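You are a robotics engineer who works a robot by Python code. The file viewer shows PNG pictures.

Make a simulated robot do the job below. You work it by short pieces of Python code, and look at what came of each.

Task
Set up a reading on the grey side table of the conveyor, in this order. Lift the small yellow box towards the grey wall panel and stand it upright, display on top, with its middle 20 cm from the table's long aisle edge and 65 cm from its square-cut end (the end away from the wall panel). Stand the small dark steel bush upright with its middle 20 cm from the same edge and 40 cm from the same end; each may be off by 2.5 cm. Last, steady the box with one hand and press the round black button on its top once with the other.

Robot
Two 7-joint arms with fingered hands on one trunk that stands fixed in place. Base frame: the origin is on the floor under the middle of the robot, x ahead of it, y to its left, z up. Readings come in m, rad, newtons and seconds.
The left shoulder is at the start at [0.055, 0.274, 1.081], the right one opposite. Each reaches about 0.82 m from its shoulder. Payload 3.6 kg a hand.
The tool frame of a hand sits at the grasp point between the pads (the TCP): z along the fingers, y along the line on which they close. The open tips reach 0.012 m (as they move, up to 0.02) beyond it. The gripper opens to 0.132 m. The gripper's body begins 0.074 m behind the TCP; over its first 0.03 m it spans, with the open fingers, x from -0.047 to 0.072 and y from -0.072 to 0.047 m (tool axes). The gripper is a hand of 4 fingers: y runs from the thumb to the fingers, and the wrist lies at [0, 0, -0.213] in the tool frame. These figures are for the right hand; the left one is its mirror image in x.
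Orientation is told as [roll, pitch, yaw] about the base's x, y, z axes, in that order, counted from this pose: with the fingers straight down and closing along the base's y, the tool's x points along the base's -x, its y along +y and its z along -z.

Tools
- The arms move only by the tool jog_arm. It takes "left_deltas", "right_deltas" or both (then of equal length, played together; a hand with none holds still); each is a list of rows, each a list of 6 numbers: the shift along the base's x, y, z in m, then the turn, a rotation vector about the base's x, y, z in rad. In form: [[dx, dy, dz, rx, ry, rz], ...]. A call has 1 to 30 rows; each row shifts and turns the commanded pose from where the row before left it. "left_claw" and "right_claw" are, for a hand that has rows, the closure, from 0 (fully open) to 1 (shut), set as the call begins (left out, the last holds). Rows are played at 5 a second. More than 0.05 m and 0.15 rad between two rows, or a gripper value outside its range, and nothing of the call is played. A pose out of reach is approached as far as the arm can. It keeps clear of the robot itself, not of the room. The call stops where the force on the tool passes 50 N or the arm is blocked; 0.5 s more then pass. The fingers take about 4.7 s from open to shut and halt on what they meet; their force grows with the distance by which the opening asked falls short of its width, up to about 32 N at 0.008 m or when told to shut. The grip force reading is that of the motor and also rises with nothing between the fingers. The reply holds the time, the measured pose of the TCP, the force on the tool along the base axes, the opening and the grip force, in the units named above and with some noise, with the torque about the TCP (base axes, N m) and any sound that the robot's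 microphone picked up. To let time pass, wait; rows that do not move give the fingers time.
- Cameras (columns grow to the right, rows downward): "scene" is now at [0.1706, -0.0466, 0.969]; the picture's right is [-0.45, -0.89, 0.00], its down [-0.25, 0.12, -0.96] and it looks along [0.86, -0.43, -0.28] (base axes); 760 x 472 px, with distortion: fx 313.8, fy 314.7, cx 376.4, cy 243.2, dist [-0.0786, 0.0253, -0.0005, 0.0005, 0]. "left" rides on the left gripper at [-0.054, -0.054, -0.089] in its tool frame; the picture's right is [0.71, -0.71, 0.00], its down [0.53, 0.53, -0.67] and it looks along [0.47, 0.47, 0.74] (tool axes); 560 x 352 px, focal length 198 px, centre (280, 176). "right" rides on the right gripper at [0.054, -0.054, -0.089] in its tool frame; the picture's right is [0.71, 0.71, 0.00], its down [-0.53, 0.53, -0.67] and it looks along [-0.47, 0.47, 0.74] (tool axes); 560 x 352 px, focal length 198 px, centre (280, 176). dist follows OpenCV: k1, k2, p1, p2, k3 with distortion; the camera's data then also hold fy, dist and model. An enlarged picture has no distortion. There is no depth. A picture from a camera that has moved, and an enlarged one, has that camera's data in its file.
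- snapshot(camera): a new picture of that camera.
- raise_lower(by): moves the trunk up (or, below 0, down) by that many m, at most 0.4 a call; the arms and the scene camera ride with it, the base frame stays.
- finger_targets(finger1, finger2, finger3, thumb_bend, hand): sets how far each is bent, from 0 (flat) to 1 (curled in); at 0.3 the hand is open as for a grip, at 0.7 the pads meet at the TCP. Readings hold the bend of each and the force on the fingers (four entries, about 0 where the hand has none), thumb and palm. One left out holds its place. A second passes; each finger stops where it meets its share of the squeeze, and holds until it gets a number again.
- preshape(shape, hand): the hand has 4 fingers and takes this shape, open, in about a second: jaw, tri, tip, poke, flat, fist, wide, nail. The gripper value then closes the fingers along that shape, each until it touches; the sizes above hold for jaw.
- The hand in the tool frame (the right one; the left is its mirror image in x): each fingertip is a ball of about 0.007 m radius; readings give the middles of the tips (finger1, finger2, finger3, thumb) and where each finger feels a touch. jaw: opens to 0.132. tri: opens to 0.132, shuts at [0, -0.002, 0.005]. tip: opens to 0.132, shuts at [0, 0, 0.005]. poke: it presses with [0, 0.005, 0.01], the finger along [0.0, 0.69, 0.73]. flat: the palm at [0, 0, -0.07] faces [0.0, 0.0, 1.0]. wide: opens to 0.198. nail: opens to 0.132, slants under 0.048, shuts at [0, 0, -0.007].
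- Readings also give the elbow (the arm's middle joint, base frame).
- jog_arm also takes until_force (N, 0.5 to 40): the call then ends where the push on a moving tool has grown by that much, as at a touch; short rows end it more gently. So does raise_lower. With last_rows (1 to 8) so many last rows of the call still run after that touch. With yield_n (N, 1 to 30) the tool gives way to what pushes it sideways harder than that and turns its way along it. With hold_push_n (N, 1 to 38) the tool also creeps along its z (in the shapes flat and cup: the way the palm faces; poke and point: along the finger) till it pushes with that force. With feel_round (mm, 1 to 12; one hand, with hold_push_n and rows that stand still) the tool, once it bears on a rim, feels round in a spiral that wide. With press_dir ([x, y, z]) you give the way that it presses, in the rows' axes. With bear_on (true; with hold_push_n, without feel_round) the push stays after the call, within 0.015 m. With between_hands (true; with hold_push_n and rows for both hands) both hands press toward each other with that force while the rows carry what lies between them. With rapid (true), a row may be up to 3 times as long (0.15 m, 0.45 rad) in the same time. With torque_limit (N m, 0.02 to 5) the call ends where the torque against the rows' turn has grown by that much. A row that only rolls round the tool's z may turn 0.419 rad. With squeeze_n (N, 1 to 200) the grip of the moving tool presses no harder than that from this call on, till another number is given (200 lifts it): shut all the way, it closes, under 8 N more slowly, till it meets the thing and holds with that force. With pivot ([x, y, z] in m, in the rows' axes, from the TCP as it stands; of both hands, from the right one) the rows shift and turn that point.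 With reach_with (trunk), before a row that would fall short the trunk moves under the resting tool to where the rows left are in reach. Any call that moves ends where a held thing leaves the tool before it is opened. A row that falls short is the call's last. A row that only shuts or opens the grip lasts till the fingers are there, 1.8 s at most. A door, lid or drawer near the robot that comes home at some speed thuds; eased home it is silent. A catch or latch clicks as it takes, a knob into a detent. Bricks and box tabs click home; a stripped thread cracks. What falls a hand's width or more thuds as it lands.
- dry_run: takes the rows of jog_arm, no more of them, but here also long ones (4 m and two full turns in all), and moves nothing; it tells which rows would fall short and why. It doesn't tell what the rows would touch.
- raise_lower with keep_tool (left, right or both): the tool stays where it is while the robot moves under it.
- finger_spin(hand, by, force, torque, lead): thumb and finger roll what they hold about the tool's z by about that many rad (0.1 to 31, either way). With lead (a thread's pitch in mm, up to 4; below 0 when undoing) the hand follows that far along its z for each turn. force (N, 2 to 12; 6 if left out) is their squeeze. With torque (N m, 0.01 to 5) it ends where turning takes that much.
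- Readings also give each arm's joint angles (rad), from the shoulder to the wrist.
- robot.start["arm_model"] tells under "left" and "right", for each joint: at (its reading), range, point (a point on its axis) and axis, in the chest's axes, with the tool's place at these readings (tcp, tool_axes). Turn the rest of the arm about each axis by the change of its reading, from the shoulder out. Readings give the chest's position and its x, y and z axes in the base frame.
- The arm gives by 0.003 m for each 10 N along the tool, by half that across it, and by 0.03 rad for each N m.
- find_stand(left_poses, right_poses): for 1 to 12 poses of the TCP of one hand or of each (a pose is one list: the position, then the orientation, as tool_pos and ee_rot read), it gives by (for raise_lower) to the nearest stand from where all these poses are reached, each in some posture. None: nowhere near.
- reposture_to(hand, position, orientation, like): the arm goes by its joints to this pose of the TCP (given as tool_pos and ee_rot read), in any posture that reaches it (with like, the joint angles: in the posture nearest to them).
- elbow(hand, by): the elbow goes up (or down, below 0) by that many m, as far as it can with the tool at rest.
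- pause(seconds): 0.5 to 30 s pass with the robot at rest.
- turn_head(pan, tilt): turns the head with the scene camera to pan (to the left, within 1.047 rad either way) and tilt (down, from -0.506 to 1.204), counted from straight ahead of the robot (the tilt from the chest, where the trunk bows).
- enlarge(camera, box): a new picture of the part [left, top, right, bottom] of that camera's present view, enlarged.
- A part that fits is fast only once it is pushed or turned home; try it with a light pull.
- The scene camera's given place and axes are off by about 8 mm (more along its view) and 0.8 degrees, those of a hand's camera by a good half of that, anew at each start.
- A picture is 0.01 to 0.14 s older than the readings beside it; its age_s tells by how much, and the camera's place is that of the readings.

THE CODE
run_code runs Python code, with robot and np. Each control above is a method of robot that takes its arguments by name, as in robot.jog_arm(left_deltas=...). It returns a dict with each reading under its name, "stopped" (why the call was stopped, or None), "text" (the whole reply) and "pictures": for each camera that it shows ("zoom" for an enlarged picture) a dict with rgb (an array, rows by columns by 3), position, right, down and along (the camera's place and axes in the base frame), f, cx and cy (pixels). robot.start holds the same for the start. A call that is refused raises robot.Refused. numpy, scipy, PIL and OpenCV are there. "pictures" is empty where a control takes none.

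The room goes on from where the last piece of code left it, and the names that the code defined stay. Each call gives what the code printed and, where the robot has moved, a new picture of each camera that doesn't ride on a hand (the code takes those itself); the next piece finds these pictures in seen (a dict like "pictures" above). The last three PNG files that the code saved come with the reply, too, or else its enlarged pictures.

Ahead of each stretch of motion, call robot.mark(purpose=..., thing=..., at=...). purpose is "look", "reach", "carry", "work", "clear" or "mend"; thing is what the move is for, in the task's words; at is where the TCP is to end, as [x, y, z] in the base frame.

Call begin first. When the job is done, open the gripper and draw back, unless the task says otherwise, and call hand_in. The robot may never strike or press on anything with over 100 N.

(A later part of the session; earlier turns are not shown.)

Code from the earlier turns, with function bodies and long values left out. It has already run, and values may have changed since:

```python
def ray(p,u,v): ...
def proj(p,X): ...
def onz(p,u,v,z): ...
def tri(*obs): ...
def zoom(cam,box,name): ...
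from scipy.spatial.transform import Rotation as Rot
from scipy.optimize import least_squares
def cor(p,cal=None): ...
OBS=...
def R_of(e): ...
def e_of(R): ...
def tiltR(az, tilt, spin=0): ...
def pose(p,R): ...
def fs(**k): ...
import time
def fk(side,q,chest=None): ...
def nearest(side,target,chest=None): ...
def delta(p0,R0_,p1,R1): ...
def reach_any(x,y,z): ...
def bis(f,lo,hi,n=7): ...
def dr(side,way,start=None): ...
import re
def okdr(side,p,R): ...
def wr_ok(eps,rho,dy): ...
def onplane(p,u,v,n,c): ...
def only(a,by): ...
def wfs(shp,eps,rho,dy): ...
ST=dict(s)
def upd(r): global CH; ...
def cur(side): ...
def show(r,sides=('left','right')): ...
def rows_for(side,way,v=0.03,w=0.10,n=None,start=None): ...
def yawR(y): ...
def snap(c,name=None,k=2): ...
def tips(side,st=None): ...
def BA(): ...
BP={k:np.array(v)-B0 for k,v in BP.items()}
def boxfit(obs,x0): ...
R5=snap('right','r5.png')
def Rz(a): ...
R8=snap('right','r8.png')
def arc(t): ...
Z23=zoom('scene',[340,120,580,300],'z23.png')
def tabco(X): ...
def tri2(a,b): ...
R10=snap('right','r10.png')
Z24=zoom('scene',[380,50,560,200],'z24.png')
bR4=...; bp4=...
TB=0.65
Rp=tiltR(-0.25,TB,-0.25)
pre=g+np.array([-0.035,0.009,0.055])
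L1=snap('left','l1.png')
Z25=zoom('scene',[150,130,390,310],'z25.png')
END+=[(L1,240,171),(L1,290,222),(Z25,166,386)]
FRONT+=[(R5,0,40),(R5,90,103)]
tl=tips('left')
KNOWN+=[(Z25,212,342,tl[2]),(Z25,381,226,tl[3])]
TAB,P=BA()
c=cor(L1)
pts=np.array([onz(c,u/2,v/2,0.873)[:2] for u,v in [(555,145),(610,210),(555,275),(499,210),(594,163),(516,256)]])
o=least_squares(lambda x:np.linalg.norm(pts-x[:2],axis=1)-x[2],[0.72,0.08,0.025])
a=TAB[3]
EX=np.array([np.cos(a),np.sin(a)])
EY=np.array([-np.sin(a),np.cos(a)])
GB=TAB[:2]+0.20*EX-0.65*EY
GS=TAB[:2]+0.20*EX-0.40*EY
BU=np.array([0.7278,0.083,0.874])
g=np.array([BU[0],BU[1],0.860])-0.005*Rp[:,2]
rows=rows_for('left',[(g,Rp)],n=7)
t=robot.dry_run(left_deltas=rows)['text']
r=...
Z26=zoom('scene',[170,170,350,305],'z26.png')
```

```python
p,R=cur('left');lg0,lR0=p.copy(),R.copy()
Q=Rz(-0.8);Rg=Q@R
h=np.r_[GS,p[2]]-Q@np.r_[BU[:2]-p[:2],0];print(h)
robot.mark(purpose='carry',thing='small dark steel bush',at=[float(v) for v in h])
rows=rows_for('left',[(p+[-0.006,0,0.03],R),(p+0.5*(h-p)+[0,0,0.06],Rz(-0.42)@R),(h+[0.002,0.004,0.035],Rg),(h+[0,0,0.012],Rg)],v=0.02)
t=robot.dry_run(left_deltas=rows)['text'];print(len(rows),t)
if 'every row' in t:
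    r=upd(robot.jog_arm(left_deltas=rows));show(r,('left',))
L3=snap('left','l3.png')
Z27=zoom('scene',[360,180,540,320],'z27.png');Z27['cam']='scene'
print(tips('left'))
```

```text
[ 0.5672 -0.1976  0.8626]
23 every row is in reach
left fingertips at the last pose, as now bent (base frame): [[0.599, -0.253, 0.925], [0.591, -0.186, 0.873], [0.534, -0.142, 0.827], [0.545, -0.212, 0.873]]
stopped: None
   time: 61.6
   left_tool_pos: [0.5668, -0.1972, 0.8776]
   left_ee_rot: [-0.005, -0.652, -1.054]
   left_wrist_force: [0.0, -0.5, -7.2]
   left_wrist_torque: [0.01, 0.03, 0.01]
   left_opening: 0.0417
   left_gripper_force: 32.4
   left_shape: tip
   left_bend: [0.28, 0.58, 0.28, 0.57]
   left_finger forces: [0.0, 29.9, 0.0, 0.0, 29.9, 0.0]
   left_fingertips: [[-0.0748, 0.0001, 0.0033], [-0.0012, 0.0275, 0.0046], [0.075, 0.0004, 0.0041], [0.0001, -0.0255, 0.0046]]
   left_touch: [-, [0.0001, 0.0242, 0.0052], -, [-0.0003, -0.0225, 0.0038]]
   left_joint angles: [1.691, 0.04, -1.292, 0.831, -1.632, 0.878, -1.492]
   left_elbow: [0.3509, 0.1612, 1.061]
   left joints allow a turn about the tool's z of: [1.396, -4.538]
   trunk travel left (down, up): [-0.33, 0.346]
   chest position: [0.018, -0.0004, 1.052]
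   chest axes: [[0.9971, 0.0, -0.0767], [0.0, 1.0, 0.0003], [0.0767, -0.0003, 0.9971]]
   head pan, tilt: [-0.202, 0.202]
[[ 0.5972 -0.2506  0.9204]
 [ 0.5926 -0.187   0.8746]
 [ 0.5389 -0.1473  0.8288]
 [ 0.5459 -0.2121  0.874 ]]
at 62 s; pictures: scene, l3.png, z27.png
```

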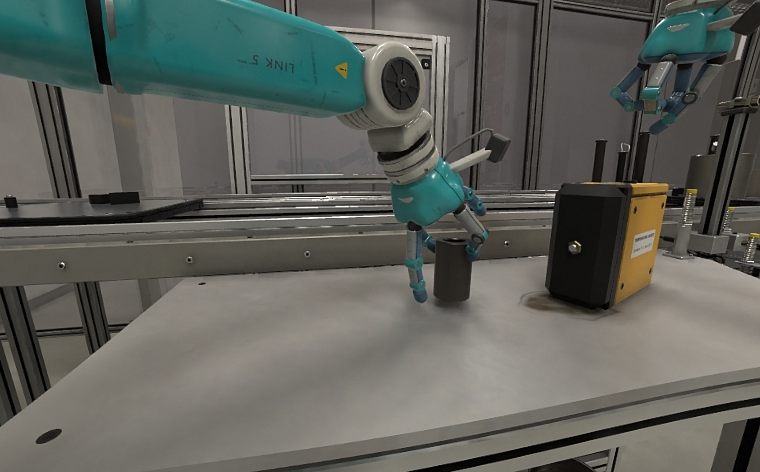

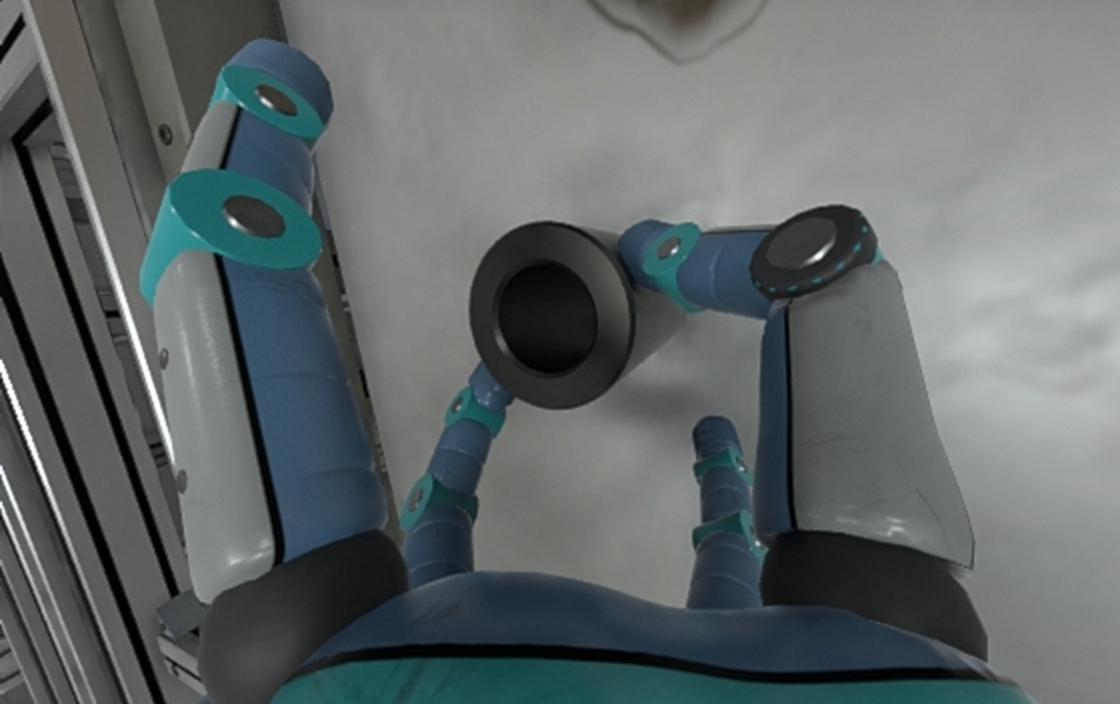

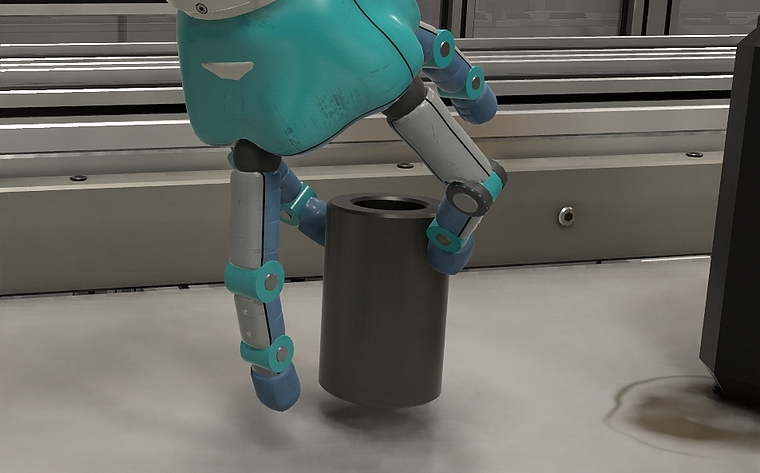

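```python
r=upd(robot.jog_arm(left_deltas=[[0,0,d,0,0,0] for d in (-0.005,-0.005,-0.003,-0.002,-0.0015,-0.001,-0.001)],until_force=6));show(r,('left',))
if r['left_wrist_force'][2]>-3.5:
    robot.mark(purpose='clear',thing='small dark steel bush',at=[0.55,-0.2,0.95])
    r=upd(robot.jog_arm(left_deltas=[[0]*6]*2,left_claw=0.3));show(r,('left',))
L4=snap('left','l4.png')
Z28=zoom('scene',[360,180,540,320],'z28.png');Z28['cam']='scene'
print(tips('left'))
```

```text
stopped: stopped in row 6 (left hand): the force on the tool changed by as much as was asked; the commanded pose now lies on the row's line, as far along as the tool got
   time: 63.4
   left_tool_pos: [0.5664, -0.1971, 0.8636]
   left_ee_rot: [-0.003, -0.652, -1.054]
   left_wrist_force: [-0.5, -0.4, -3.1]
   left_wrist_torque: [0.01, -0.04, 0.0]
   left_opening: 0.0417
   left_gripper_force: 31.3
   left_shape: tip
   left_bend: [0.28, 0.58, 0.28, 0.57]
   left_finger forces: [0.0, 29.8, 0.0, 0.0, 30.7, 0.0]
   left_fingertips: [[-0.0748, 0.0001, 0.0033], [-0.0012, 0.0275, 0.0046], [0.075, 0.0004, 0.0041], [0.0001, -0.0255, 0.0046]]
   left_touch: [-, [0.0002, 0.0229, 0.0048], -, [-0.0001, -0.0224, 0.0038]]
   left_joint angles: [1.672, 0.031, -1.304, 0.824, -1.641, 0.859, -1.492]
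   left_elbow: [0.3493, 0.1588, 1.0522]
   left joints allow a turn about the tool's z of: [1.396, -4.538]
   trunk travel left (down, up): [-0.329, 0.346]
   chest position: [0.0176, -0.0004, 1.052]
   chest axes: [[0.9971, 0.0, -0.0762], [0.0, 1.0, 0.0002], [0.0762, -0.0002, 0.9971]]
   head pan, tilt: [-0.202, 0.202]
   stopped in row 6 (left hand): the force on the tool changed by as much as was asked; the commanded pose now lies on the row's line, as far along as the tool got
stopped: None
   time: 65.5
   left_tool_pos: [0.5663, -0.1969, 0.8637]
   left_ee_rot: [-0.003, -0.652, -1.054]
   left_wrist_force: [-0.3, -0.5, 0.1]
   left_mean force: [-0.37, 0.11, -0.65]
   left_wrist_torque: [-0.02, 0.02, 0.0]
   left_opening: 0.0911
   left_gripper_force: 0.1
   left_shape: tip
   left_bend: [0.05, 0.42, 0.05, 0.42]
   left_finger forces: [0.1, 0.0, 0.0, 0.1, 0.1, 0.0]
   left_fingertips: [[-0.0953, 0.0001, -0.0091], [-0.0001, 0.0531, 0.0049], [0.0962, 0.0004, -0.0088], [0.0005, -0.0517, 0.0043]]
   left_joint angles: [1.672, 0.031, -1.304, 0.826, -1.641, 0.859, -1.492]
   left_elbow: [0.3493, 0.1588, 1.0522]
   left joints allow a turn about the tool's z of: [1.396, -4.538]
   trunk travel left (down, up): [-0.329, 0.346]
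   chest position: [0.0175, -0.0003, 1.052]
   chest axes: [[0.9971, 0.0, -0.0761], [0.0, 1.0, 0.0001], [0.0761, -0.0001, 0.9971]]
   head pan, tilt: [-0.202, 0.202]
[[ 0.6011 -0.2579  0.9288]
 [ 0.614  -0.1734  0.8597]
 [ 0.5263 -0.1256  0.8123]
 [ 0.5224 -0.2243  0.8601]]
at 66 s; pictures: scene, l4.png, z28.png
```

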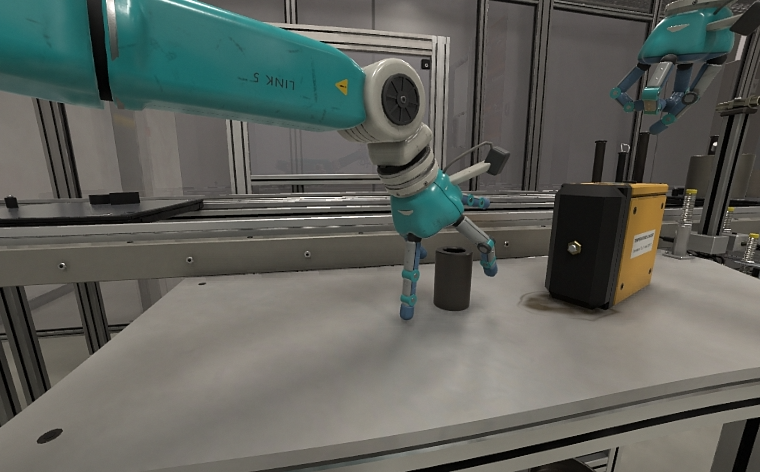

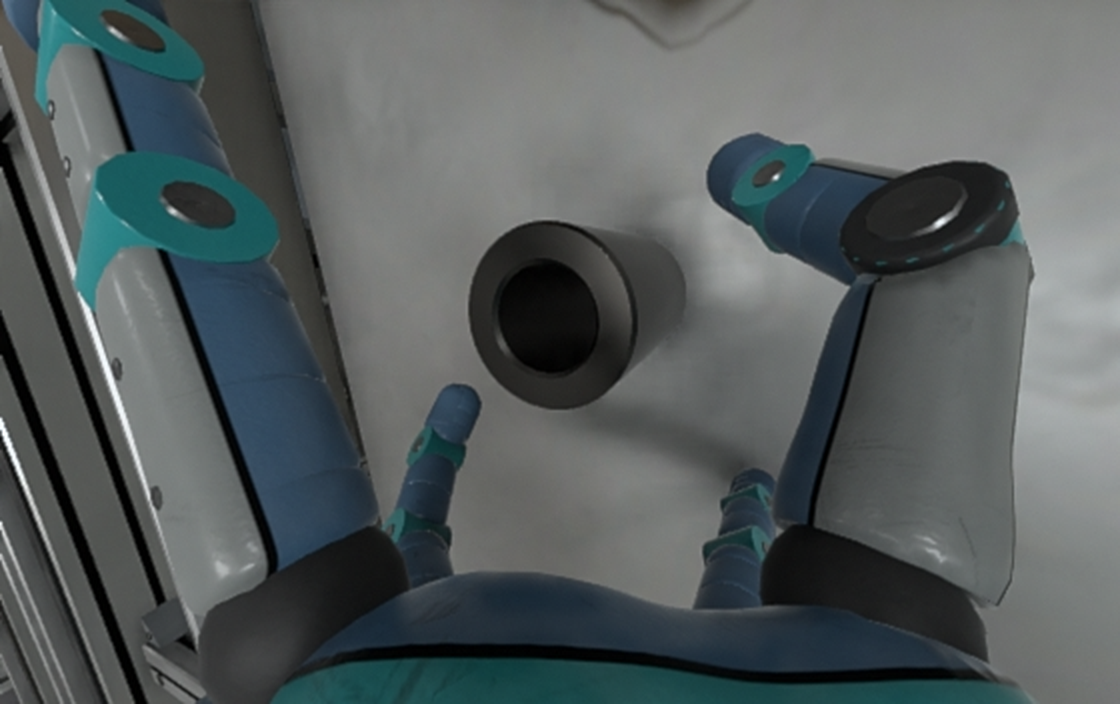

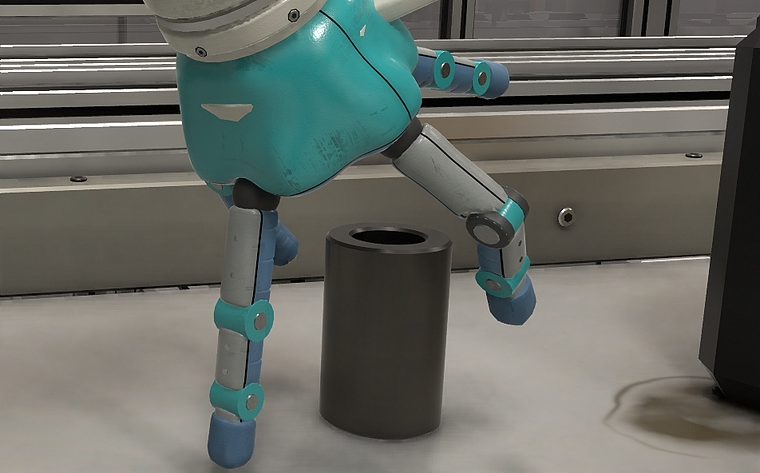

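```python
X,e=tri((cor(L4),276,158.5),(cor(Z28),389,237));print('bush',X,e,tabco(X));BUF=X
byw=1.958;U3=np.array([np.cos(byw),np.sin(byw),0]);bo=np.array([0.5665,-0.4487,0.7995])
BTN=bo-0.055*U3+[0,0,0.1635]
Rs=tiltR(byw-np.pi,1.45,byw-np.pi)
steady=bo+0.092*U3+[0,0,0.135]-0.005*Rs[:,2]
pres=steady-0.07*Rs[:,2]+[0,0,0.012]
p,R=cur('left')
lrows=rows_for('left',[(p+[-0.012,0.006,0.055],R),([0.52,-0.235,0.965],tiltR(-1.13,1.05,-1.13)),(pres,Rs)],v=0.02)
Rb=tiltR(-0.4,0.58,-1.185)
preb=BTN+[-0.018,0.008,0.05]
rrows=rows_for('right',[(preb,Rb)],n=len(lrows))
print(steady,pres,BTN,len(lrows),robot.dry_run(left_deltas=lrows,right_deltas=rrows)['text'])
def handpts(st):
    o=[]
    for t in np.array(st['left_fingertips']):
        b=np.r_[t[:2]/np.linalg.norm(t[:2])*0.04,-0.075]
        o+=[b+(t-b)*f for f in np.linspace(0,1,6)]
    return np.array(o)
def bushclear(rows,start):
    p,R=start;H=handpts(ST);out=[]
    for d in rows:
        p=p+d[:3];R=Rot.from_rotvec(d[3:]).as_matrix()@R;W=p+H@R.T
        dr_=np.maximum(0,np.linalg.norm(W[:,:2]-BUF[:2],axis=1)-0.024);dz_=np.maximum(0,W[:,2]-0.874)
        out.append(np.hypot(dr_,dz_).min()-0.008)
    return np.array(out)
print(bushclear(lrows,cur('left')))
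```

```text
bush [ 0.5662 -0.2003  0.8743] [0.0001, 0.0001] [0.197  0.4003]
[ 0.5299 -0.3589  0.9351] [ 0.5036 -0.2946  0.9555] [ 0.5873 -0.4996  0.963 ] 14 every row is in reach
left fingertips at the last pose, as now bent (base frame): [[0.505, -0.297, 1.052], [0.554, -0.279, 0.955], [0.495, -0.276, 0.861], [0.457, -0.319, 0.955]]
right fingertips at the last pose, as now bent (base frame): [[0.55, -0.468, 1.028], [0.571, -0.477, 1.042], [0.561, -0.502, 1.041], [0.571, -0.492, 1.008]]
[0.0176 0.0195 0.0292 0.0386 0.0483 0.0538 0.0476 0.043  0.0396 0.0404
 0.0462 0.0553 0.0618 0.0644]
at 66 s; pictures: scene
```

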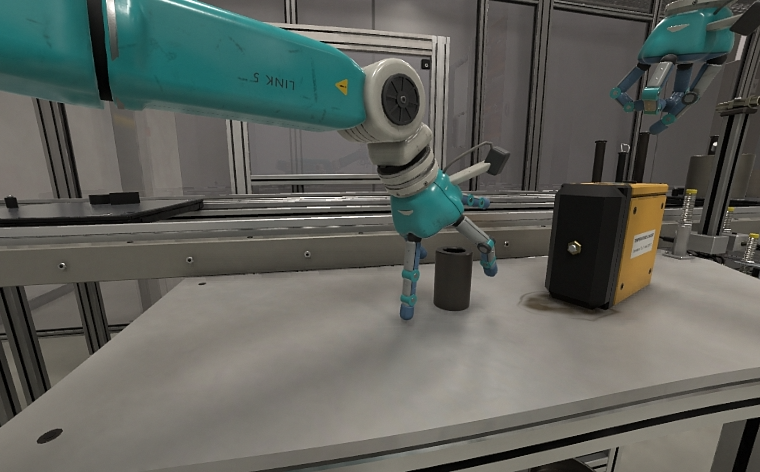

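```python
robot.mark(purpose='reach',thing='small yellow box, to steady it',at=[float(v) for v in steady])
r=upd(robot.jog_arm(left_deltas=lrows,right_deltas=rrows,left_claw=0.18));show(r)
L5=snap('left','l5.png');R11=snap('right','r11.png')
print(dr('left',[(steady,Rs)],cur('left'))['text'])
```

```text
stopped: None
   time: 68.8
   left_tool_pos: [0.5043, -0.2935, 0.9559]
   left_ee_rot: [-0.026, -1.449, -1.157]
   left_wrist_force: [0.6, 0.2, 0.5]
   left_wrist_torque: [-0.02, 0.01, 0.01]
   left_opening: 0.1043
   left_gripper_force: 0.0
   left_shape: tip
   left_bend: [0.05, 0.38, 0.05, 0.39]
   left_finger forces: [0.0, 0.0, 0.1, 0.0, 0.0, 0.1]
   left_fingertips: [[-0.0953, 0.0001, -0.0091], [-0.0002, 0.0592, 0.0049], [0.0962, 0.0004, -0.0088], [0.0001, -0.0614, 0.0052]]
   left_joint angles: [1.368, -0.007, -1.089, 1.178, -2.679, 0.283, -0.881]
   left_elbow: [0.3354, 0.1809, 0.9649]
   right_tool_pos: [0.5688, -0.492, 1.013]
   right_ee_rot: [0.431, -0.399, -1.278]
   right_wrist_force: [1.3, 0.0, -0.1]
   right_wrist_torque: [0.01, 0.05, -0.01]
   right_opening: 0.0
   right_gripper_force: 0.0
   right_shape: poke
   right_bend: [0.77, 0.77, 0.77, 0.91]
   right_finger forces: [0.1, 0.0, 0.0, 0.0, 0.1, 0.0]
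   right_fingertips: [[0.0189, 0.0, -0.0273], [-0.0003, 0.0188, -0.0275], [-0.0194, 0.0, -0.0258], [-0.0008, 0.0002, 0.0045]]
   right_joint angles: [1.745, 1.548, -1.497, 1.632, 1.44, -1.236, 0.124]
   right_elbow: [0.1898, -0.5432, 1.1719]
   left joints allow a turn about the tool's z of: [2.443, -0.873]
   right joints allow a turn about the tool's z of: [2.793, -3.142]
   trunk travel left (down, up): [-0.329, 0.346]
   chest position: [0.0173, -0.0003, 1.0521]
   chest axes: [[0.9971, 0.0, -0.0759], [0.0, 1.0, 0.0001], [0.0759, -0.0001, 0.9971]]
   head pan, tilt: [-0.202, 0.202]
left hand would fall short: row 1 (row 1: the arm would meet the robot's body; short by 0.046 m and 0.0 rad; no clear posture reaches the last pose from here; with reach_with the robot looks for a place from which the rows are in reach)
left fingertips at the last pose, as now bent (base frame): [[0.53, -0.362, 1.031], [0.586, -0.342, 0.934], [0.521, -0.341, 0.84], [0.474, -0.388, 0.934]]
at 69 s; pictures: scene, l5.png, r11.png
```

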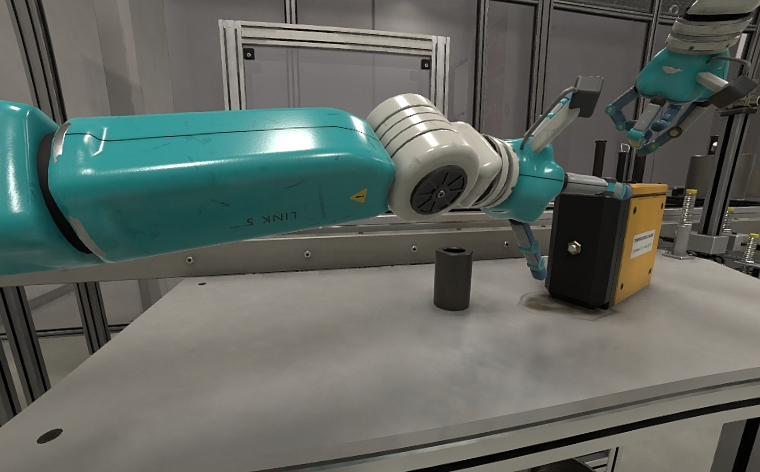

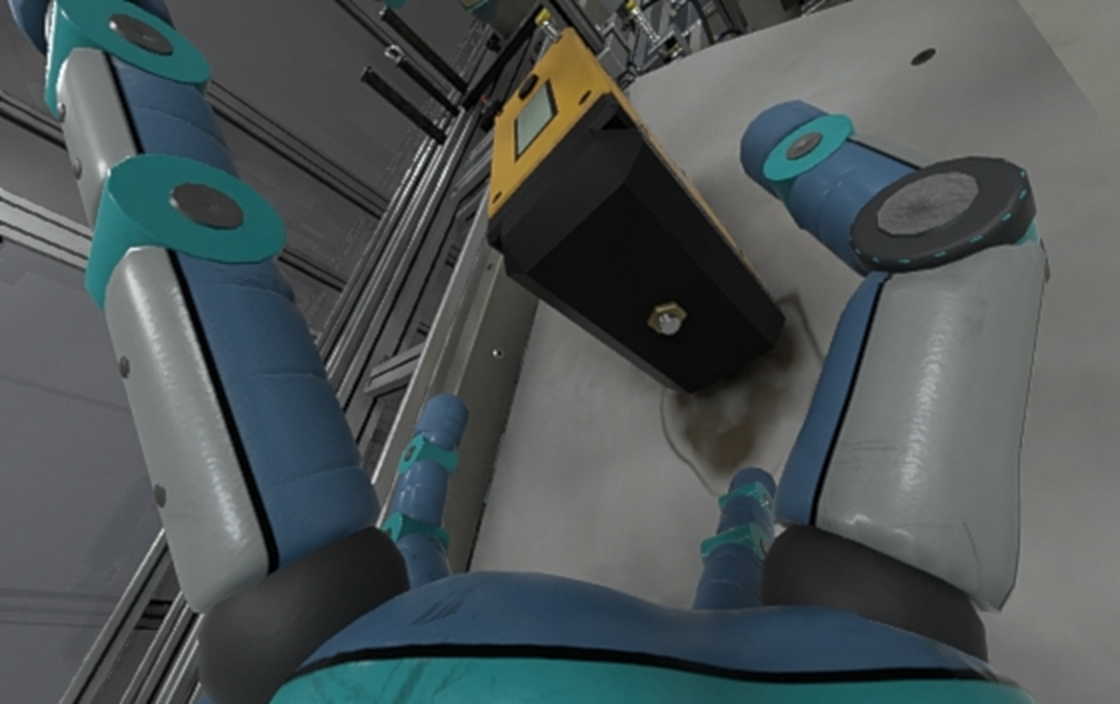

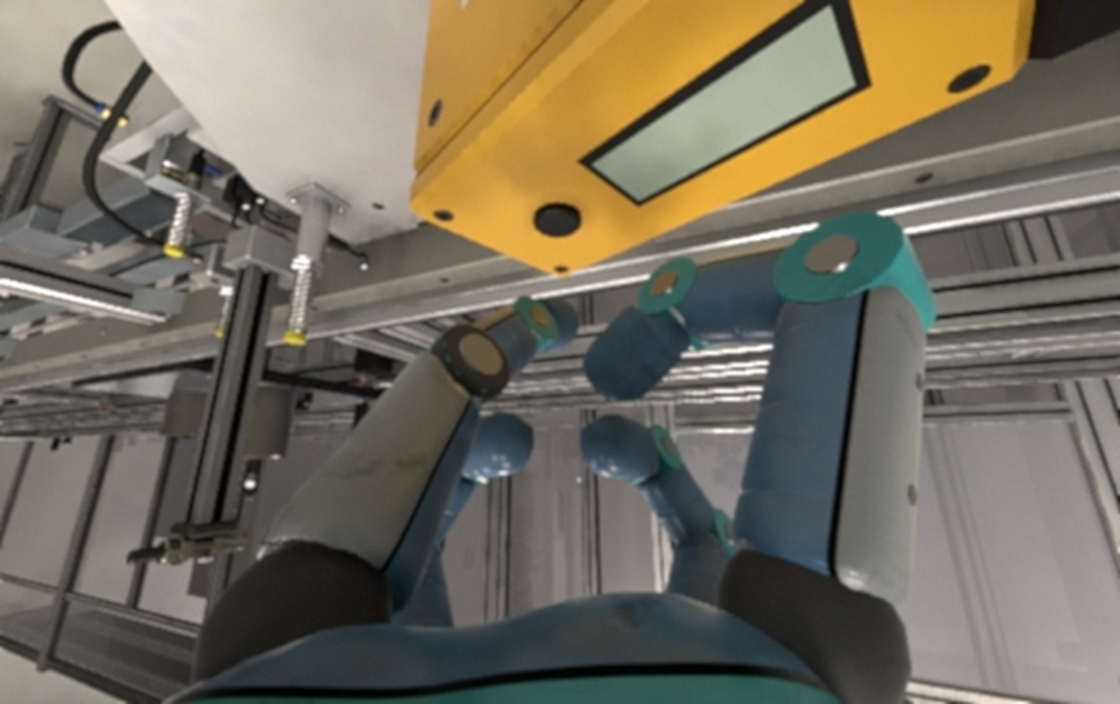

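```python
Z29=zoom('scene',[540,90,700,220],'z29.png');Z29['cam']='scene'
ST11=dict(ST)
print('btn',tri((cor(R11),278.5,110.5),(cor(R10),281.3,121.5),(cor(L5),263.5,42.5)))
print('probe',tri((cor(L5),335.5,162),(cor(Z23),271,319)), bo+0.113*U3)
r=upd(robot.raise_lower(by=-0.18,keep_tool='both'));show(r)
def armclear(side,q=None,chest=None):
    _,_,pts=fk(side,q if q is not None else ST[side+'_joint angles'],chest)
    W=np.r_[np.linspace(pts[1],pts[3],30),np.linspace(pts[3],pts[5],30)]
    dx=np.maximum(0,0.37-W[:,0]);dy=np.maximum(0,W[:,1]-0.2);dz=np.maximum(0,W[:,2]-0.8)
    return round(float(np.sqrt(dx**2+dy**2+dz**2).min()),3),pts[[1,3,5]]
print(armclear('left'));print(armclear('right'))
print(dr('left',[(steady,Rs)],cur('left'))['text'])
```

```text
btn (array([ 0.5865, -0.498 ,  0.9628]), [0.0004, 0.0011, 0.0008])
probe (array([ 0.5255, -0.3446,  0.8783]), [0.0003, 0.0003]) [ 0.5238 -0.3441  0.7995]
stopped: None
   time: 72.5
   left_tool_pos: [0.5043, -0.2938, 0.9562]
   left_ee_rot: [-0.028, -1.448, -1.155]
   left_wrist_force: [0.8, -0.1, 0.1]
   left_wrist_torque: [-0.03, 0.01, 0.0]
   left_opening: 0.1043
   left_gripper_force: 0.0
   left_shape: tip
   left_bend: [0.05, 0.38, 0.05, 0.39]
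   left_finger forces: [0.1, 0.0, 0.1, 0.0, 0.0, 0.1]
   left_fingertips: [[-0.0953, 0.0001, -0.0091], [-0.0002, 0.0592, 0.0049], [0.0962, 0.0004, -0.0088], [0.0001, -0.0614, 0.0052]]
   left_joint angles: [1.841, 0.127, -0.916, 1.351, -2.412, 0.602, -0.895]
   left_elbow: [0.3922, 0.1746, 0.8909]
   right_tool_pos: [0.5691, -0.4918, 1.0133]
   right_ee_rot: [0.433, -0.399, -1.275]
   right_wrist_force: [1.0, -0.9, 0.0]
   right_wrist_torque: [-0.01, -0.04, 0.01]
   right_opening: 0.0
   right_gripper_force: 0.1
   right_shape: poke
   right_bend: [0.77, 0.77, 0.77, 0.91]
   right_finger forces: [0.1, 0.0, 0.0, 0.1, 0.1, 0.1]
   right_fingertips: [[0.0189, 0.0, -0.0273], [-0.0003, 0.0188, -0.0275], [-0.0194, 0.0, -0.0258], [-0.0008, 0.0002, 0.0045]]
   right_joint angles: [2.215, 1.531, -1.316, 1.37, 1.499, -1.698, -0.101]
   right_elbow: [0.2324, -0.5201, 1.0323]
   trunk travel left (down, up): [-0.149, 0.526]
   chest position: [0.0526, -0.0001, 0.8746]
   chest axes: [[0.9692, 0.0, -0.2461], [0.0, 1.0, 0.0001], [0.2461, -0.0001, 0.9692]]
   head pan, tilt: [-0.202, 0.398]
(0.089, array([[ 0.0961,  0.275 ,  0.8902],
       [ 0.3924,  0.173 ,  0.8885],
       [ 0.4224, -0.0989,  0.9834]]))
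(0.262, array([[ 0.0945, -0.2732,  0.8972],
       [ 0.2319, -0.5203,  1.0323],
       [ 0.4609, -0.4464,  1.193 ]]))
left hand would fall short: row 1 (row 1: the arm would meet the robot's body; short by 0.047 m and 0.0 rad; no clear posture reaches the last pose from here; with reach_with the robot looks for a place from which the rows are in reach)
left fingertips at the last pose, as now bent (base frame): [[0.53, -0.361, 1.03], [0.587, -0.341, 0.933], [0.522, -0.34, 0.84], [0.475, -0.387, 0.933]]
at 72 s; pictures: scene, z29.png
```

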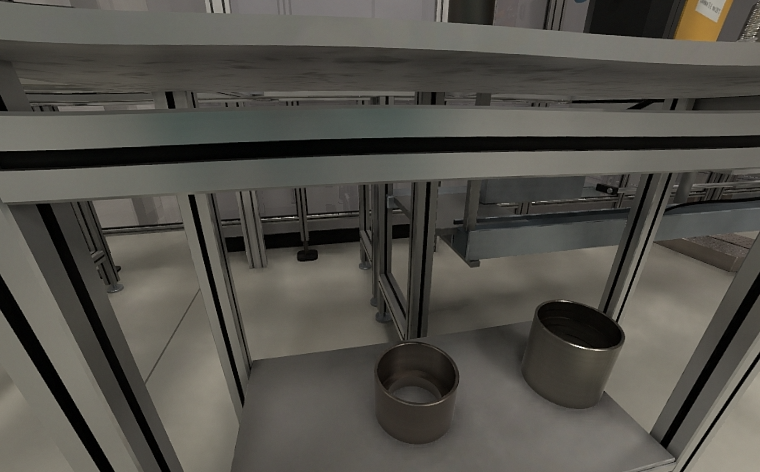

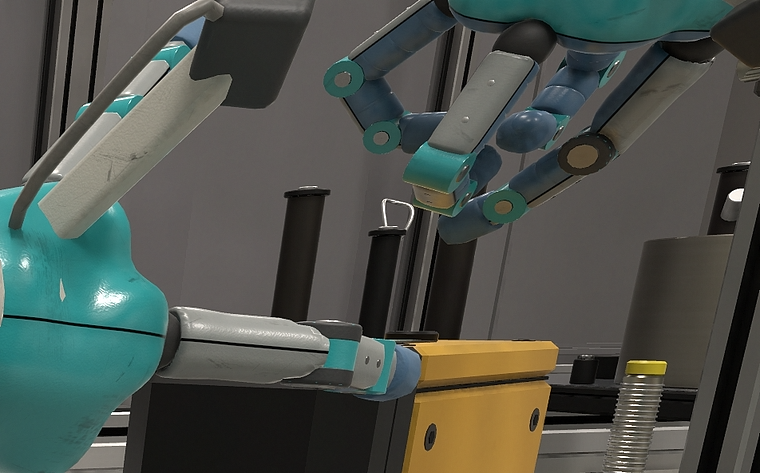

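```python
r=upd(robot.elbow(hand='left',by=0.10));print(r['stopped'],r['left_elbow'],r['left_joint angles'],r['left_tool_pos'])
print(armclear('left'))
print(dr('left',[(steady,Rs)],cur('left'))['text'])
if r['left_elbow'][2]>0.965:
    r=upd(robot.raise_lower(by=-0.12,keep_tool='both'));show(r)
    print(armclear('left'));print(armclear('right'))
    print(dr('left',[(steady,Rs)],cur('left'))['text'])
    print(dr('right',[(BTN+[0,0,0.025],Rb),(BTN+[0,0,0.003],Rb)],cur('right'))['text'])
```

```text
None [0.3811, 0.19, 0.9858] [2.161, 0.283, -1.375, 1.361, -2.583, 0.353, -0.201] [0.5047, -0.2934, 0.9557]
(0.174, array([[ 0.0954,  0.2726,  0.8946],
       [ 0.3827,  0.1876,  0.9863],
       [ 0.423 , -0.099 ,  0.9831]]))
left hand would fall short: row 1 (row 1: the arm would meet the robot's body; short by 0.052 m and 0.0 rad; no clear posture reaches the last pose from here; with reach_with the robot looks for a place from which the rows are in reach)
left fingertips at the last pose, as now bent (base frame): [[0.53, -0.362, 1.031], [0.587, -0.341, 0.934], [0.521, -0.34, 0.84], [0.475, -0.387, 0.934]]
stopped: None
   time: 76.3
   left_tool_pos: [0.5044, -0.2949, 0.9561]
   left_ee_rot: [-0.024, -1.448, -1.156]
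   left_wrist_force: [-0.3, 0.3, -0.6]
   left_wrist_torque: [0.0, -0.01, 0.0]
   left_opening: 0.1043
   left_gripper_force: 0.1
   left_shape: tip
   left_bend: [0.05, 0.38, 0.05, 0.39]
   left_finger forces: [0.1, 0.0, 0.0, 0.0, 0.0, 0.0]
   left_fingertips: [[-0.0953, 0.0001, -0.0091], [-0.0002, 0.0592, 0.0049], [0.0962, 0.0004, -0.0088], [0.0001, -0.0614, 0.0052]]
   left_joint angles: [2.733, 0.384, -1.578, 1.288, -2.016, 0.257, -0.353]
   left_elbow: [0.3584, 0.1829, 0.9711]
   right_tool_pos: [0.5688, -0.4915, 1.0132]
   right_ee_rot: [0.433, -0.399, -1.275]
   right_wrist_force: [-0.4, -0.6, 0.2]
   right_wrist_torque: [0.0, 0.02, 0.02]
   right_opening: 0.0
   right_gripper_force: 0.1
   right_shape: poke
   right_bend: [0.77, 0.77, 0.77, 0.91]
   right_finger forces: [0.1, 0.0, 0.0, 0.0, 0.0, 0.0]
   right_fingertips: [[0.0189, 0.0, -0.0273], [-0.0003, 0.0188, -0.0275], [-0.0194, 0.0, -0.0258], [-0.0008, 0.0002, 0.0045]]
   right_joint angles: [2.7, 1.353, -1.255, 0.958, 1.312, -2.004, -0.342]
   right_elbow: [0.2909, -0.4695, 0.9621]
   trunk travel left (down, up): [-0.029, 0.646]
   chest position: [0.0904, 0.001, 0.7544]
   chest axes: [[0.9063, 0.0, -0.4227], [0.0, 1.0, 0.0001], [0.4227, -0.0001, 0.9063]]
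   head pan, tilt: [-0.202, 0.401]
(0.139, array([[ 0.1309,  0.2722,  0.7778],
       [ 0.3596,  0.1846,  0.9733],
       [ 0.4239, -0.0975,  0.9845]]))
(0.164, array([[ 0.1315, -0.2703,  0.7772],
       [ 0.292 , -0.4673,  0.9605],
       [ 0.462 , -0.4444,  1.1937]]))
left hand would fall short: row 1 (row 1: the arm would meet the robot's body; short by 0.006 m and 0.0 rad; no clear posture reaches the last pose from here; with reach_with the robot looks for a place from which the rows are in reach)
left fingertips at the last pose, as now bent (base frame): [[0.53, -0.36, 1.031], [0.587, -0.34, 0.934], [0.522, -0.339, 0.84], [0.475, -0.385, 0.934]]
every row is in reach
right fingertips at the last pose, as now bent (base frame): [[0.569, -0.477, 0.98], [0.589, -0.486, 0.995], [0.579, -0.511, 0.994], [0.59, -0.501, 0.961]]
at 76 s; pictures: scene
```

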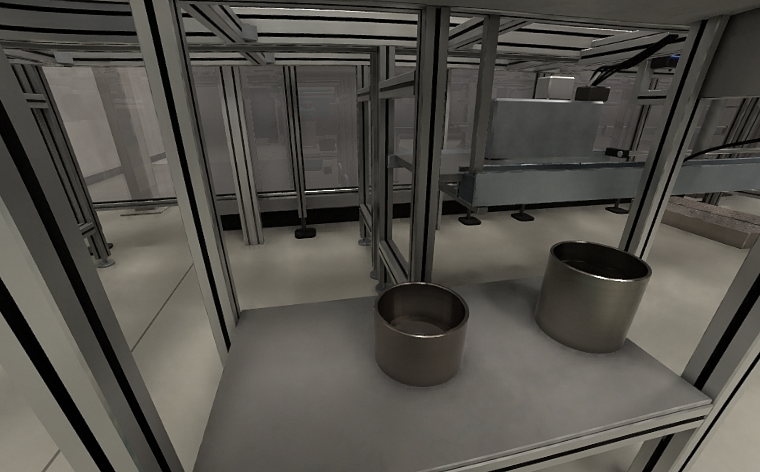

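```python
t0=time.time()
bo=np.array([0.5668,-0.4480,0.7995])
def short(side,way):
    t=dr(side,way,cur(side))['text'].split('\n')[0]
    if 'every row' in t: return 'ok'
    m=re.search(r'\(row \d+: (.*?); short by (\S+) m and (\S+) rad',t);return (m.group(1)[:22],m.group(2),m.group(3))
for zb in (0.12,0.135):
  for tl in (1.35,1.45,1.55):
    for daz in (0,-0.08):
        az_=byw-np.pi+daz;R_=tiltR(az_,tl,az_)
        print(zb,tl,daz,[short('left',[(bo+x*U3+[0,0,zb]-0.005*R_[:,2],R_)]) for x in (0.094,0.088,0.08)],round(time.time()-t0))
```

```text
0.12 1.35 0 [('the arm would meet the', '0.009', '0.017'), ('the arm would meet the', '0.015', '0.017'), ('the arm would meet the', '0.023', '0.017')] 1
0.12 1.35 -0.08 [('the arm would meet the', '0.014', '0.017'), ('the arm would meet the', '0.02', '0.035'), ('the arm would meet the', '0.026', '0.035')] 3
0.12 1.45 0 ['ok', ('the arm would meet the', '0.01', '0.0'), ('the arm would meet the', '0.019', '0.0')] 4
0.12 1.45 -0.08 [('the arm would meet the', '0.008', '0.017'), ('the arm would meet the', '0.015', '0.017'), ('the arm would meet the', '0.022', '0.017')] 5
0.12 1.55 0 ['ok', ('the arm would meet the', '0.012', '0.017'), ('the arm would meet the', '0.019', '0.017')] 6
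0.12 1.55 -0.08 ['ok', ('the arm would meet the', '0.009', '0.017'), ('the arm would meet the', '0.015', '0.017')] 7
0.135 1.35 0 [('the arm would meet the', '0.01', '0.017'), ('the arm would meet the', '0.016', '0.017'), ('the arm would meet the', '0.024', '0.035')] 9
0.135 1.35 -0.08 [('the arm would meet the', '0.014', '0.035'), ('the arm would meet the', '0.019', '0.035'), ('the arm would meet the', '0.026', '0.035')] 10
0.135 1.45 0 [('the arm would meet the', '0.004', '0.0'), ('the arm would meet the', '0.009', '0.0'), ('the arm would meet the', '0.019', '0.0')] 11
0.135 1.45 -0.08 [('the arm would meet the', '0.009', '0.017'), ('the arm would meet the', '0.015', '0.017'), ('the arm would meet the', '0.023', '0.017')] 12
0.135 1.55 0 ['ok', ('the arm would meet the', '0.008', '0.017'), ('the arm would meet the', '0.015', '0.017')] 13
0.135 1.55 -0.08 ['ok', ('the arm would meet the', '0.007', '0.017'), ('the arm would meet the', '0.015', '0.017')] 14
at 76 s; pictures: scene
```

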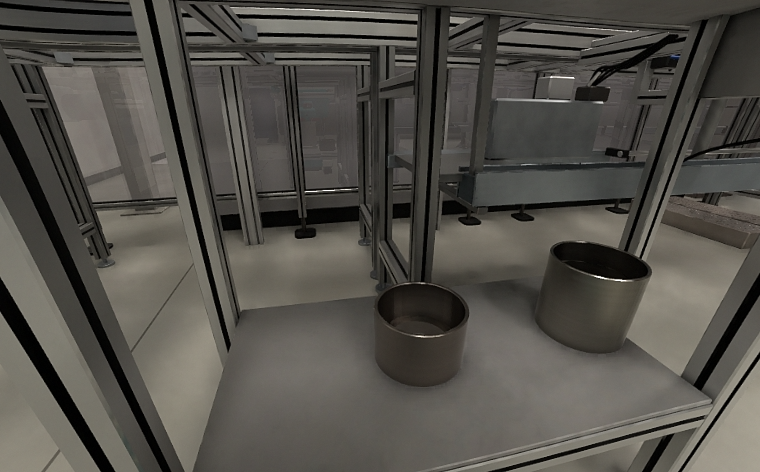

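```python
BTN=np.array([0.587,-0.4985,0.963])
az_=byw-np.pi-0.02;Rs=tiltR(az_,1.52,az_)
mid=bo+0.125*U3+[0,0,0.137]-0.005*Rs[:,2]
lrows=rows_for('left',[(mid,Rs)],n=5)
rrows=rows_for('right',[(BTN+[-0.014,0.006,0.033],tiltR(-0.4,0.66,-1.185))],n=5)
t=robot.dry_run(left_deltas=lrows,right_deltas=rrows)['text'];print(t)
if 'every row' in t:
    r=upd(robot.jog_arm(left_deltas=lrows,right_deltas=rrows));print(r['stopped'],r['right_joint angles'],r['left_joint angles'],armclear('left'))
    if armclear('left')[0]>0.095:
        r=upd(robot.raise_lower(by=-0.028,keep_tool='both'));show(r)
print(armclear('left'));print(armclear('right'))
print([short('left',[(bo+x*U3+[0,0,0.133]-0.005*Rs[:,2],Rs)]) for x in (0.092,0.088,0.084,0.08,0.07)])
L6=snap('left','l6.png');R12=snap('right','r12.png')
```

```text
every row is in reach
left fingertips at the last pose, as now bent (base frame): [[0.516, -0.322, 1.032], [0.575, -0.31, 0.936], [0.512, -0.314, 0.84], [0.462, -0.353, 0.936]]
right fingertips at the last pose, as now bent (base frame): [[0.553, -0.47, 1.008], [0.573, -0.478, 1.025], [0.563, -0.503, 1.024], [0.576, -0.494, 0.991]]
None [2.625, 1.454, -1.223, 1.166, 1.339, -1.925, -0.244] [2.578, 0.262, -1.447, 1.159, -2.274, 0.251, -0.307] (0.101, array([[ 0.133 ,  0.2728,  0.7753],
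       [ 0.3823,  0.1557,  0.9247],
       [ 0.4425, -0.1265,  0.9489]]))
stopped: None
   time: 79.0
   left_tool_pos: [0.5185, -0.3265, 0.9372]
   left_ee_rot: [-0.056, -1.525, -1.151]
   left_wrist_force: [0.3, -0.1, -0.4]
   left_wrist_torque: [0.04, -0.02, -0.03]
   left_opening: 0.1043
   left_gripper_force: 0.0
   left_shape: tip
   left_bend: [0.05, 0.38, 0.05, 0.39]
   left_finger forces: [0.0, 0.0, 0.0, 0.0, 0.0, 0.1]
   left_fingertips: [[-0.0953, 0.0001, -0.0091], [-0.0002, 0.0592, 0.0049], [0.0962, 0.0004, -0.0088], [0.0001, -0.0614, 0.0052]]
   left_joint angles: [2.759, 0.279, -1.566, 1.124, -2.091, 0.195, -0.33]
   left_elbow: [0.3671, 0.1527, 0.9259]
   right_tool_pos: [0.5727, -0.4909, 0.996]
   right_ee_rot: [0.504, -0.447, -1.3]
   right_wrist_force: [0.5, 0.1, -0.5]
   right_wrist_torque: [0.03, 0.02, -0.01]
   right_opening: 0.0
   right_gripper_force: 0.1
   right_shape: poke
   right_bend: [0.77, 0.77, 0.77, 0.91]
   right_finger forces: [0.1, 0.0, 0.0, 0.0, 0.0, 0.1]
   right_fingertips: [[0.0189, 0.0, -0.0273], [-0.0003, 0.0188, -0.0275], [-0.0194, 0.0, -0.0258], [-0.0008, 0.0002, 0.0045]]
   right_joint angles: [2.768, 1.391, -1.216, 1.038, 1.267, -1.993, -0.325]
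   right_elbow: [0.2938, -0.4741, 0.9264]
   trunk travel left (down, up): [-0.001, 0.674]
   chest position: [0.0981, 0.0005, 0.723]
   chest axes: [[0.8817, 0.0, -0.4718], [0.0, 1.0, 0.0001], [0.4718, -0.0001, 0.8817]]
   head pan, tilt: [-0.202, 0.401]
(0.099, array([[ 0.1395,  0.2717,  0.7445],
       [ 0.367 ,  0.1522,  0.9239],
       [ 0.4401, -0.1269,  0.9477]]))
(0.138, array([[ 0.1395, -0.2706,  0.7446],
       [ 0.2943, -0.4755,  0.924 ],
       [ 0.4505, -0.4405,  1.1652]]))
['ok', ('the arm would meet the', '0.005', '0.0'), ('the arm would meet the', '0.008', '0.0'), ('the arm would meet the', '0.019', '0.0'), ('the arm would meet the', '0.022', '0.0')]
at 79 s; pictures: scene, l6.png, r12.png
```

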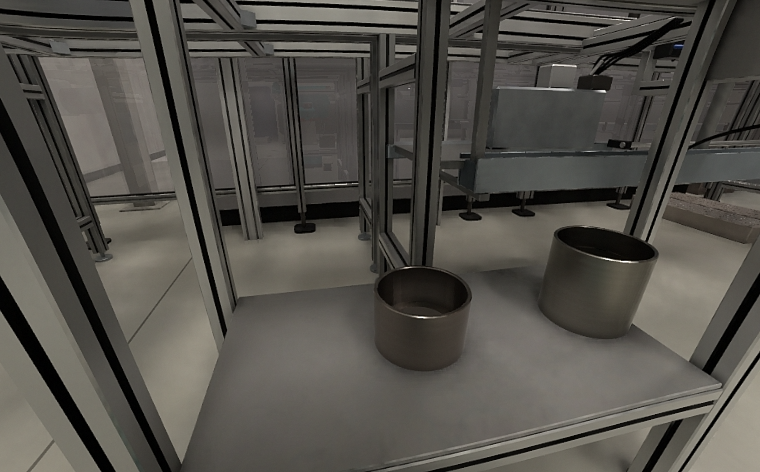

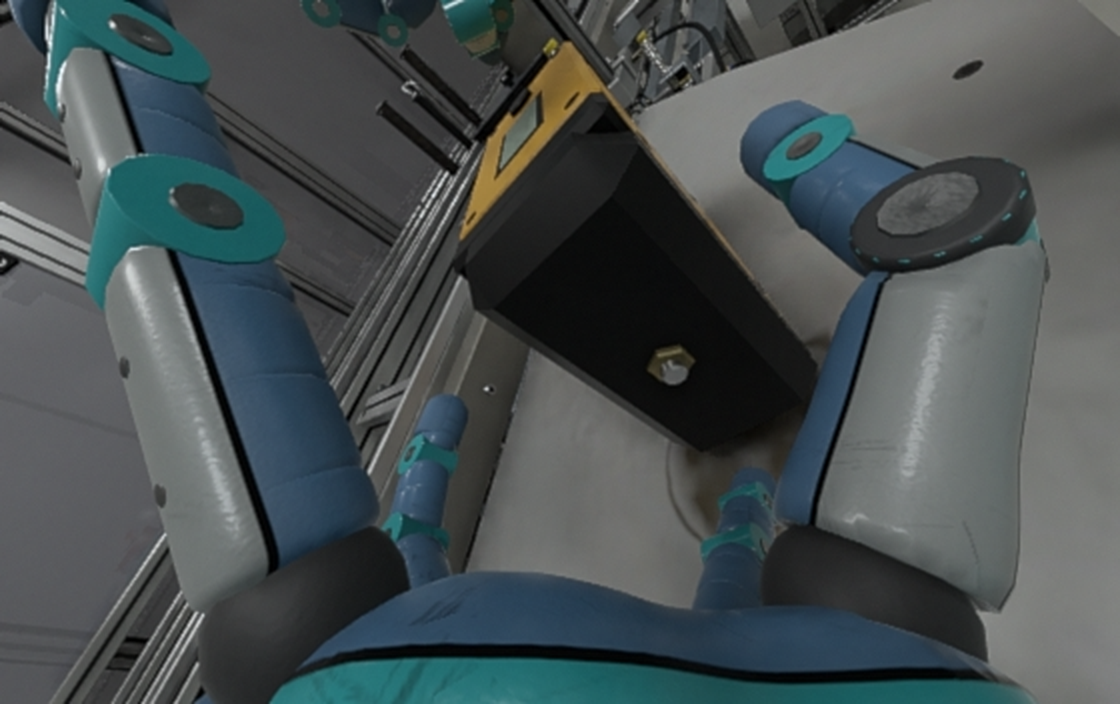

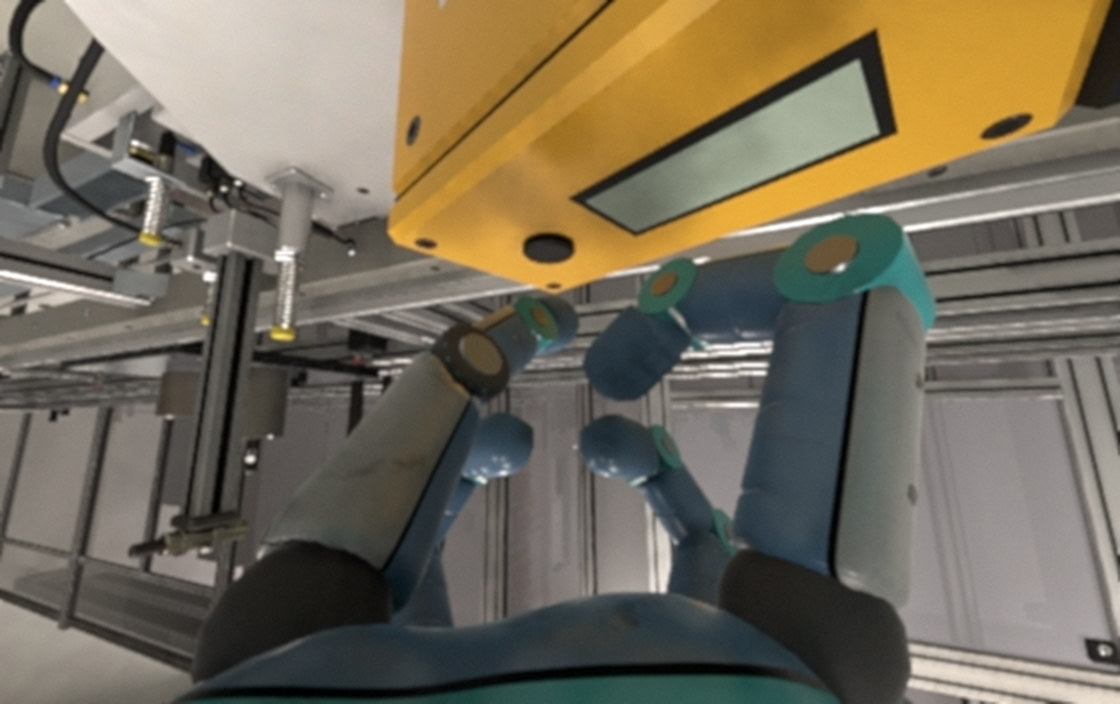

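```python
Rbx=Rz(byw)
for nm,o in {'face near':[(L6,306,98.5),(L5,313,90),(Z23,330,197)],'face far':[(L6,248.5,155),(L5,262.5,137.5),(Z23,238,197)],'outer near':[(L6,320.5,73.5),(Z23,368,197)],'probe':[(L6,338,186.5),(Z23,271,319)]}.items():
    X,e=tri(*[(cor(p),u,v) for p,u,v in o]);print(nm,(X-bo)@Rbx,e)
Rs=tiltR(byw-np.pi,1.5,byw-np.pi)
steady=bo+0.089*U3+[0,0,0.132]-0.005*Rs[:,2]
rows=rows_for('left',[(steady,Rs)],n=5)
print(steady,robot.dry_run(left_deltas=rows)['text'])
```

```text
face near [0.1047 0.0268 0.1456] [0.0017, 0.0007, 0.0014]
face far [ 0.1034 -0.0285  0.1442] [0.002, 0.0015, 0.0006]
outer near [0.0895 0.0409 0.1447] [0.0022, 0.0022]
probe [0.1151 0.0012 0.0797] [0.0004, 0.0004]
[ 0.5313 -0.361   0.9319] left hand would fall short: row 5 (row 5: the arm would meet the robot's body; short by 0.005 m and 0.0 rad; no clear posture reaches the last pose from here; with reach_with the robot looks for a place from which the rows are in reach)
left fingertips at the last pose, as now bent (base frame): [[0.53, -0.359, 1.027], [0.588, -0.343, 0.931], [0.525, -0.346, 0.836], [0.476, -0.389, 0.93]]
at 79 s; pictures: scene
```

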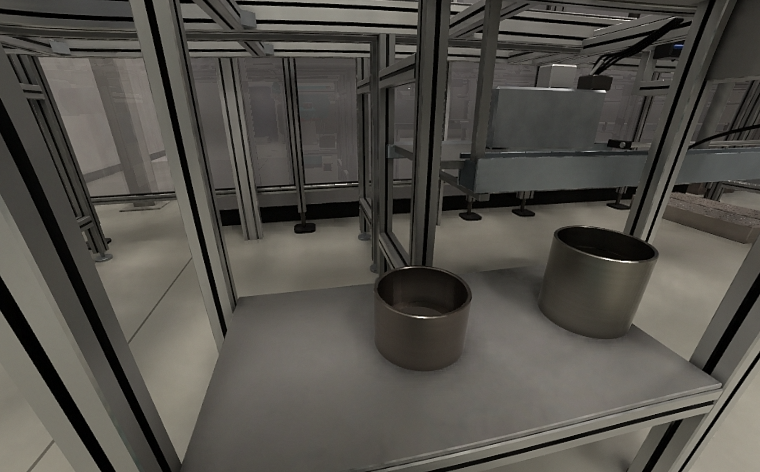

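```python
t0=time.time()
for zb in (0.115,0.14):
  for tl in (1.47,1.57,1.67):
    print(zb,tl,[short('left',[(bo+0.082*U3+[0,0,zb]-0.005*tiltR(byw-np.pi+daz,tl,byw-np.pi+daz)[:,2],tiltR(byw-np.pi+daz,tl,byw-np.pi+daz))])[1:] for daz in (0.05,-0.03,-0.1)],round(time.time()-t0))
```

```text
0.115 1.47 [('0.012', '0.017'), ('0.021', '0.017'), ('0.023', '0.052')] 2
0.115 1.57 [('0.012', '0.017'), ('0.009', '0.0'), ('0.009', '0.017')] 3
0.115 1.67 [('0.02', '0.07'), ('0.02', '0.052'), ('0.017', '0.052')] 4
0.14 1.47 [('0.014', '0.035'), ('0.019', '0.017'), ('0.021', '0.052')] 5
0.14 1.57 [('0.011', '0.017'), ('0.011', '0.017'), ('0.015', '0.035')] 6
0.14 1.67 [('0.015', '0.052'), ('0.012', '0.035'), ('0.011', '0.035')] 7
at 79 s; pictures: scene
```

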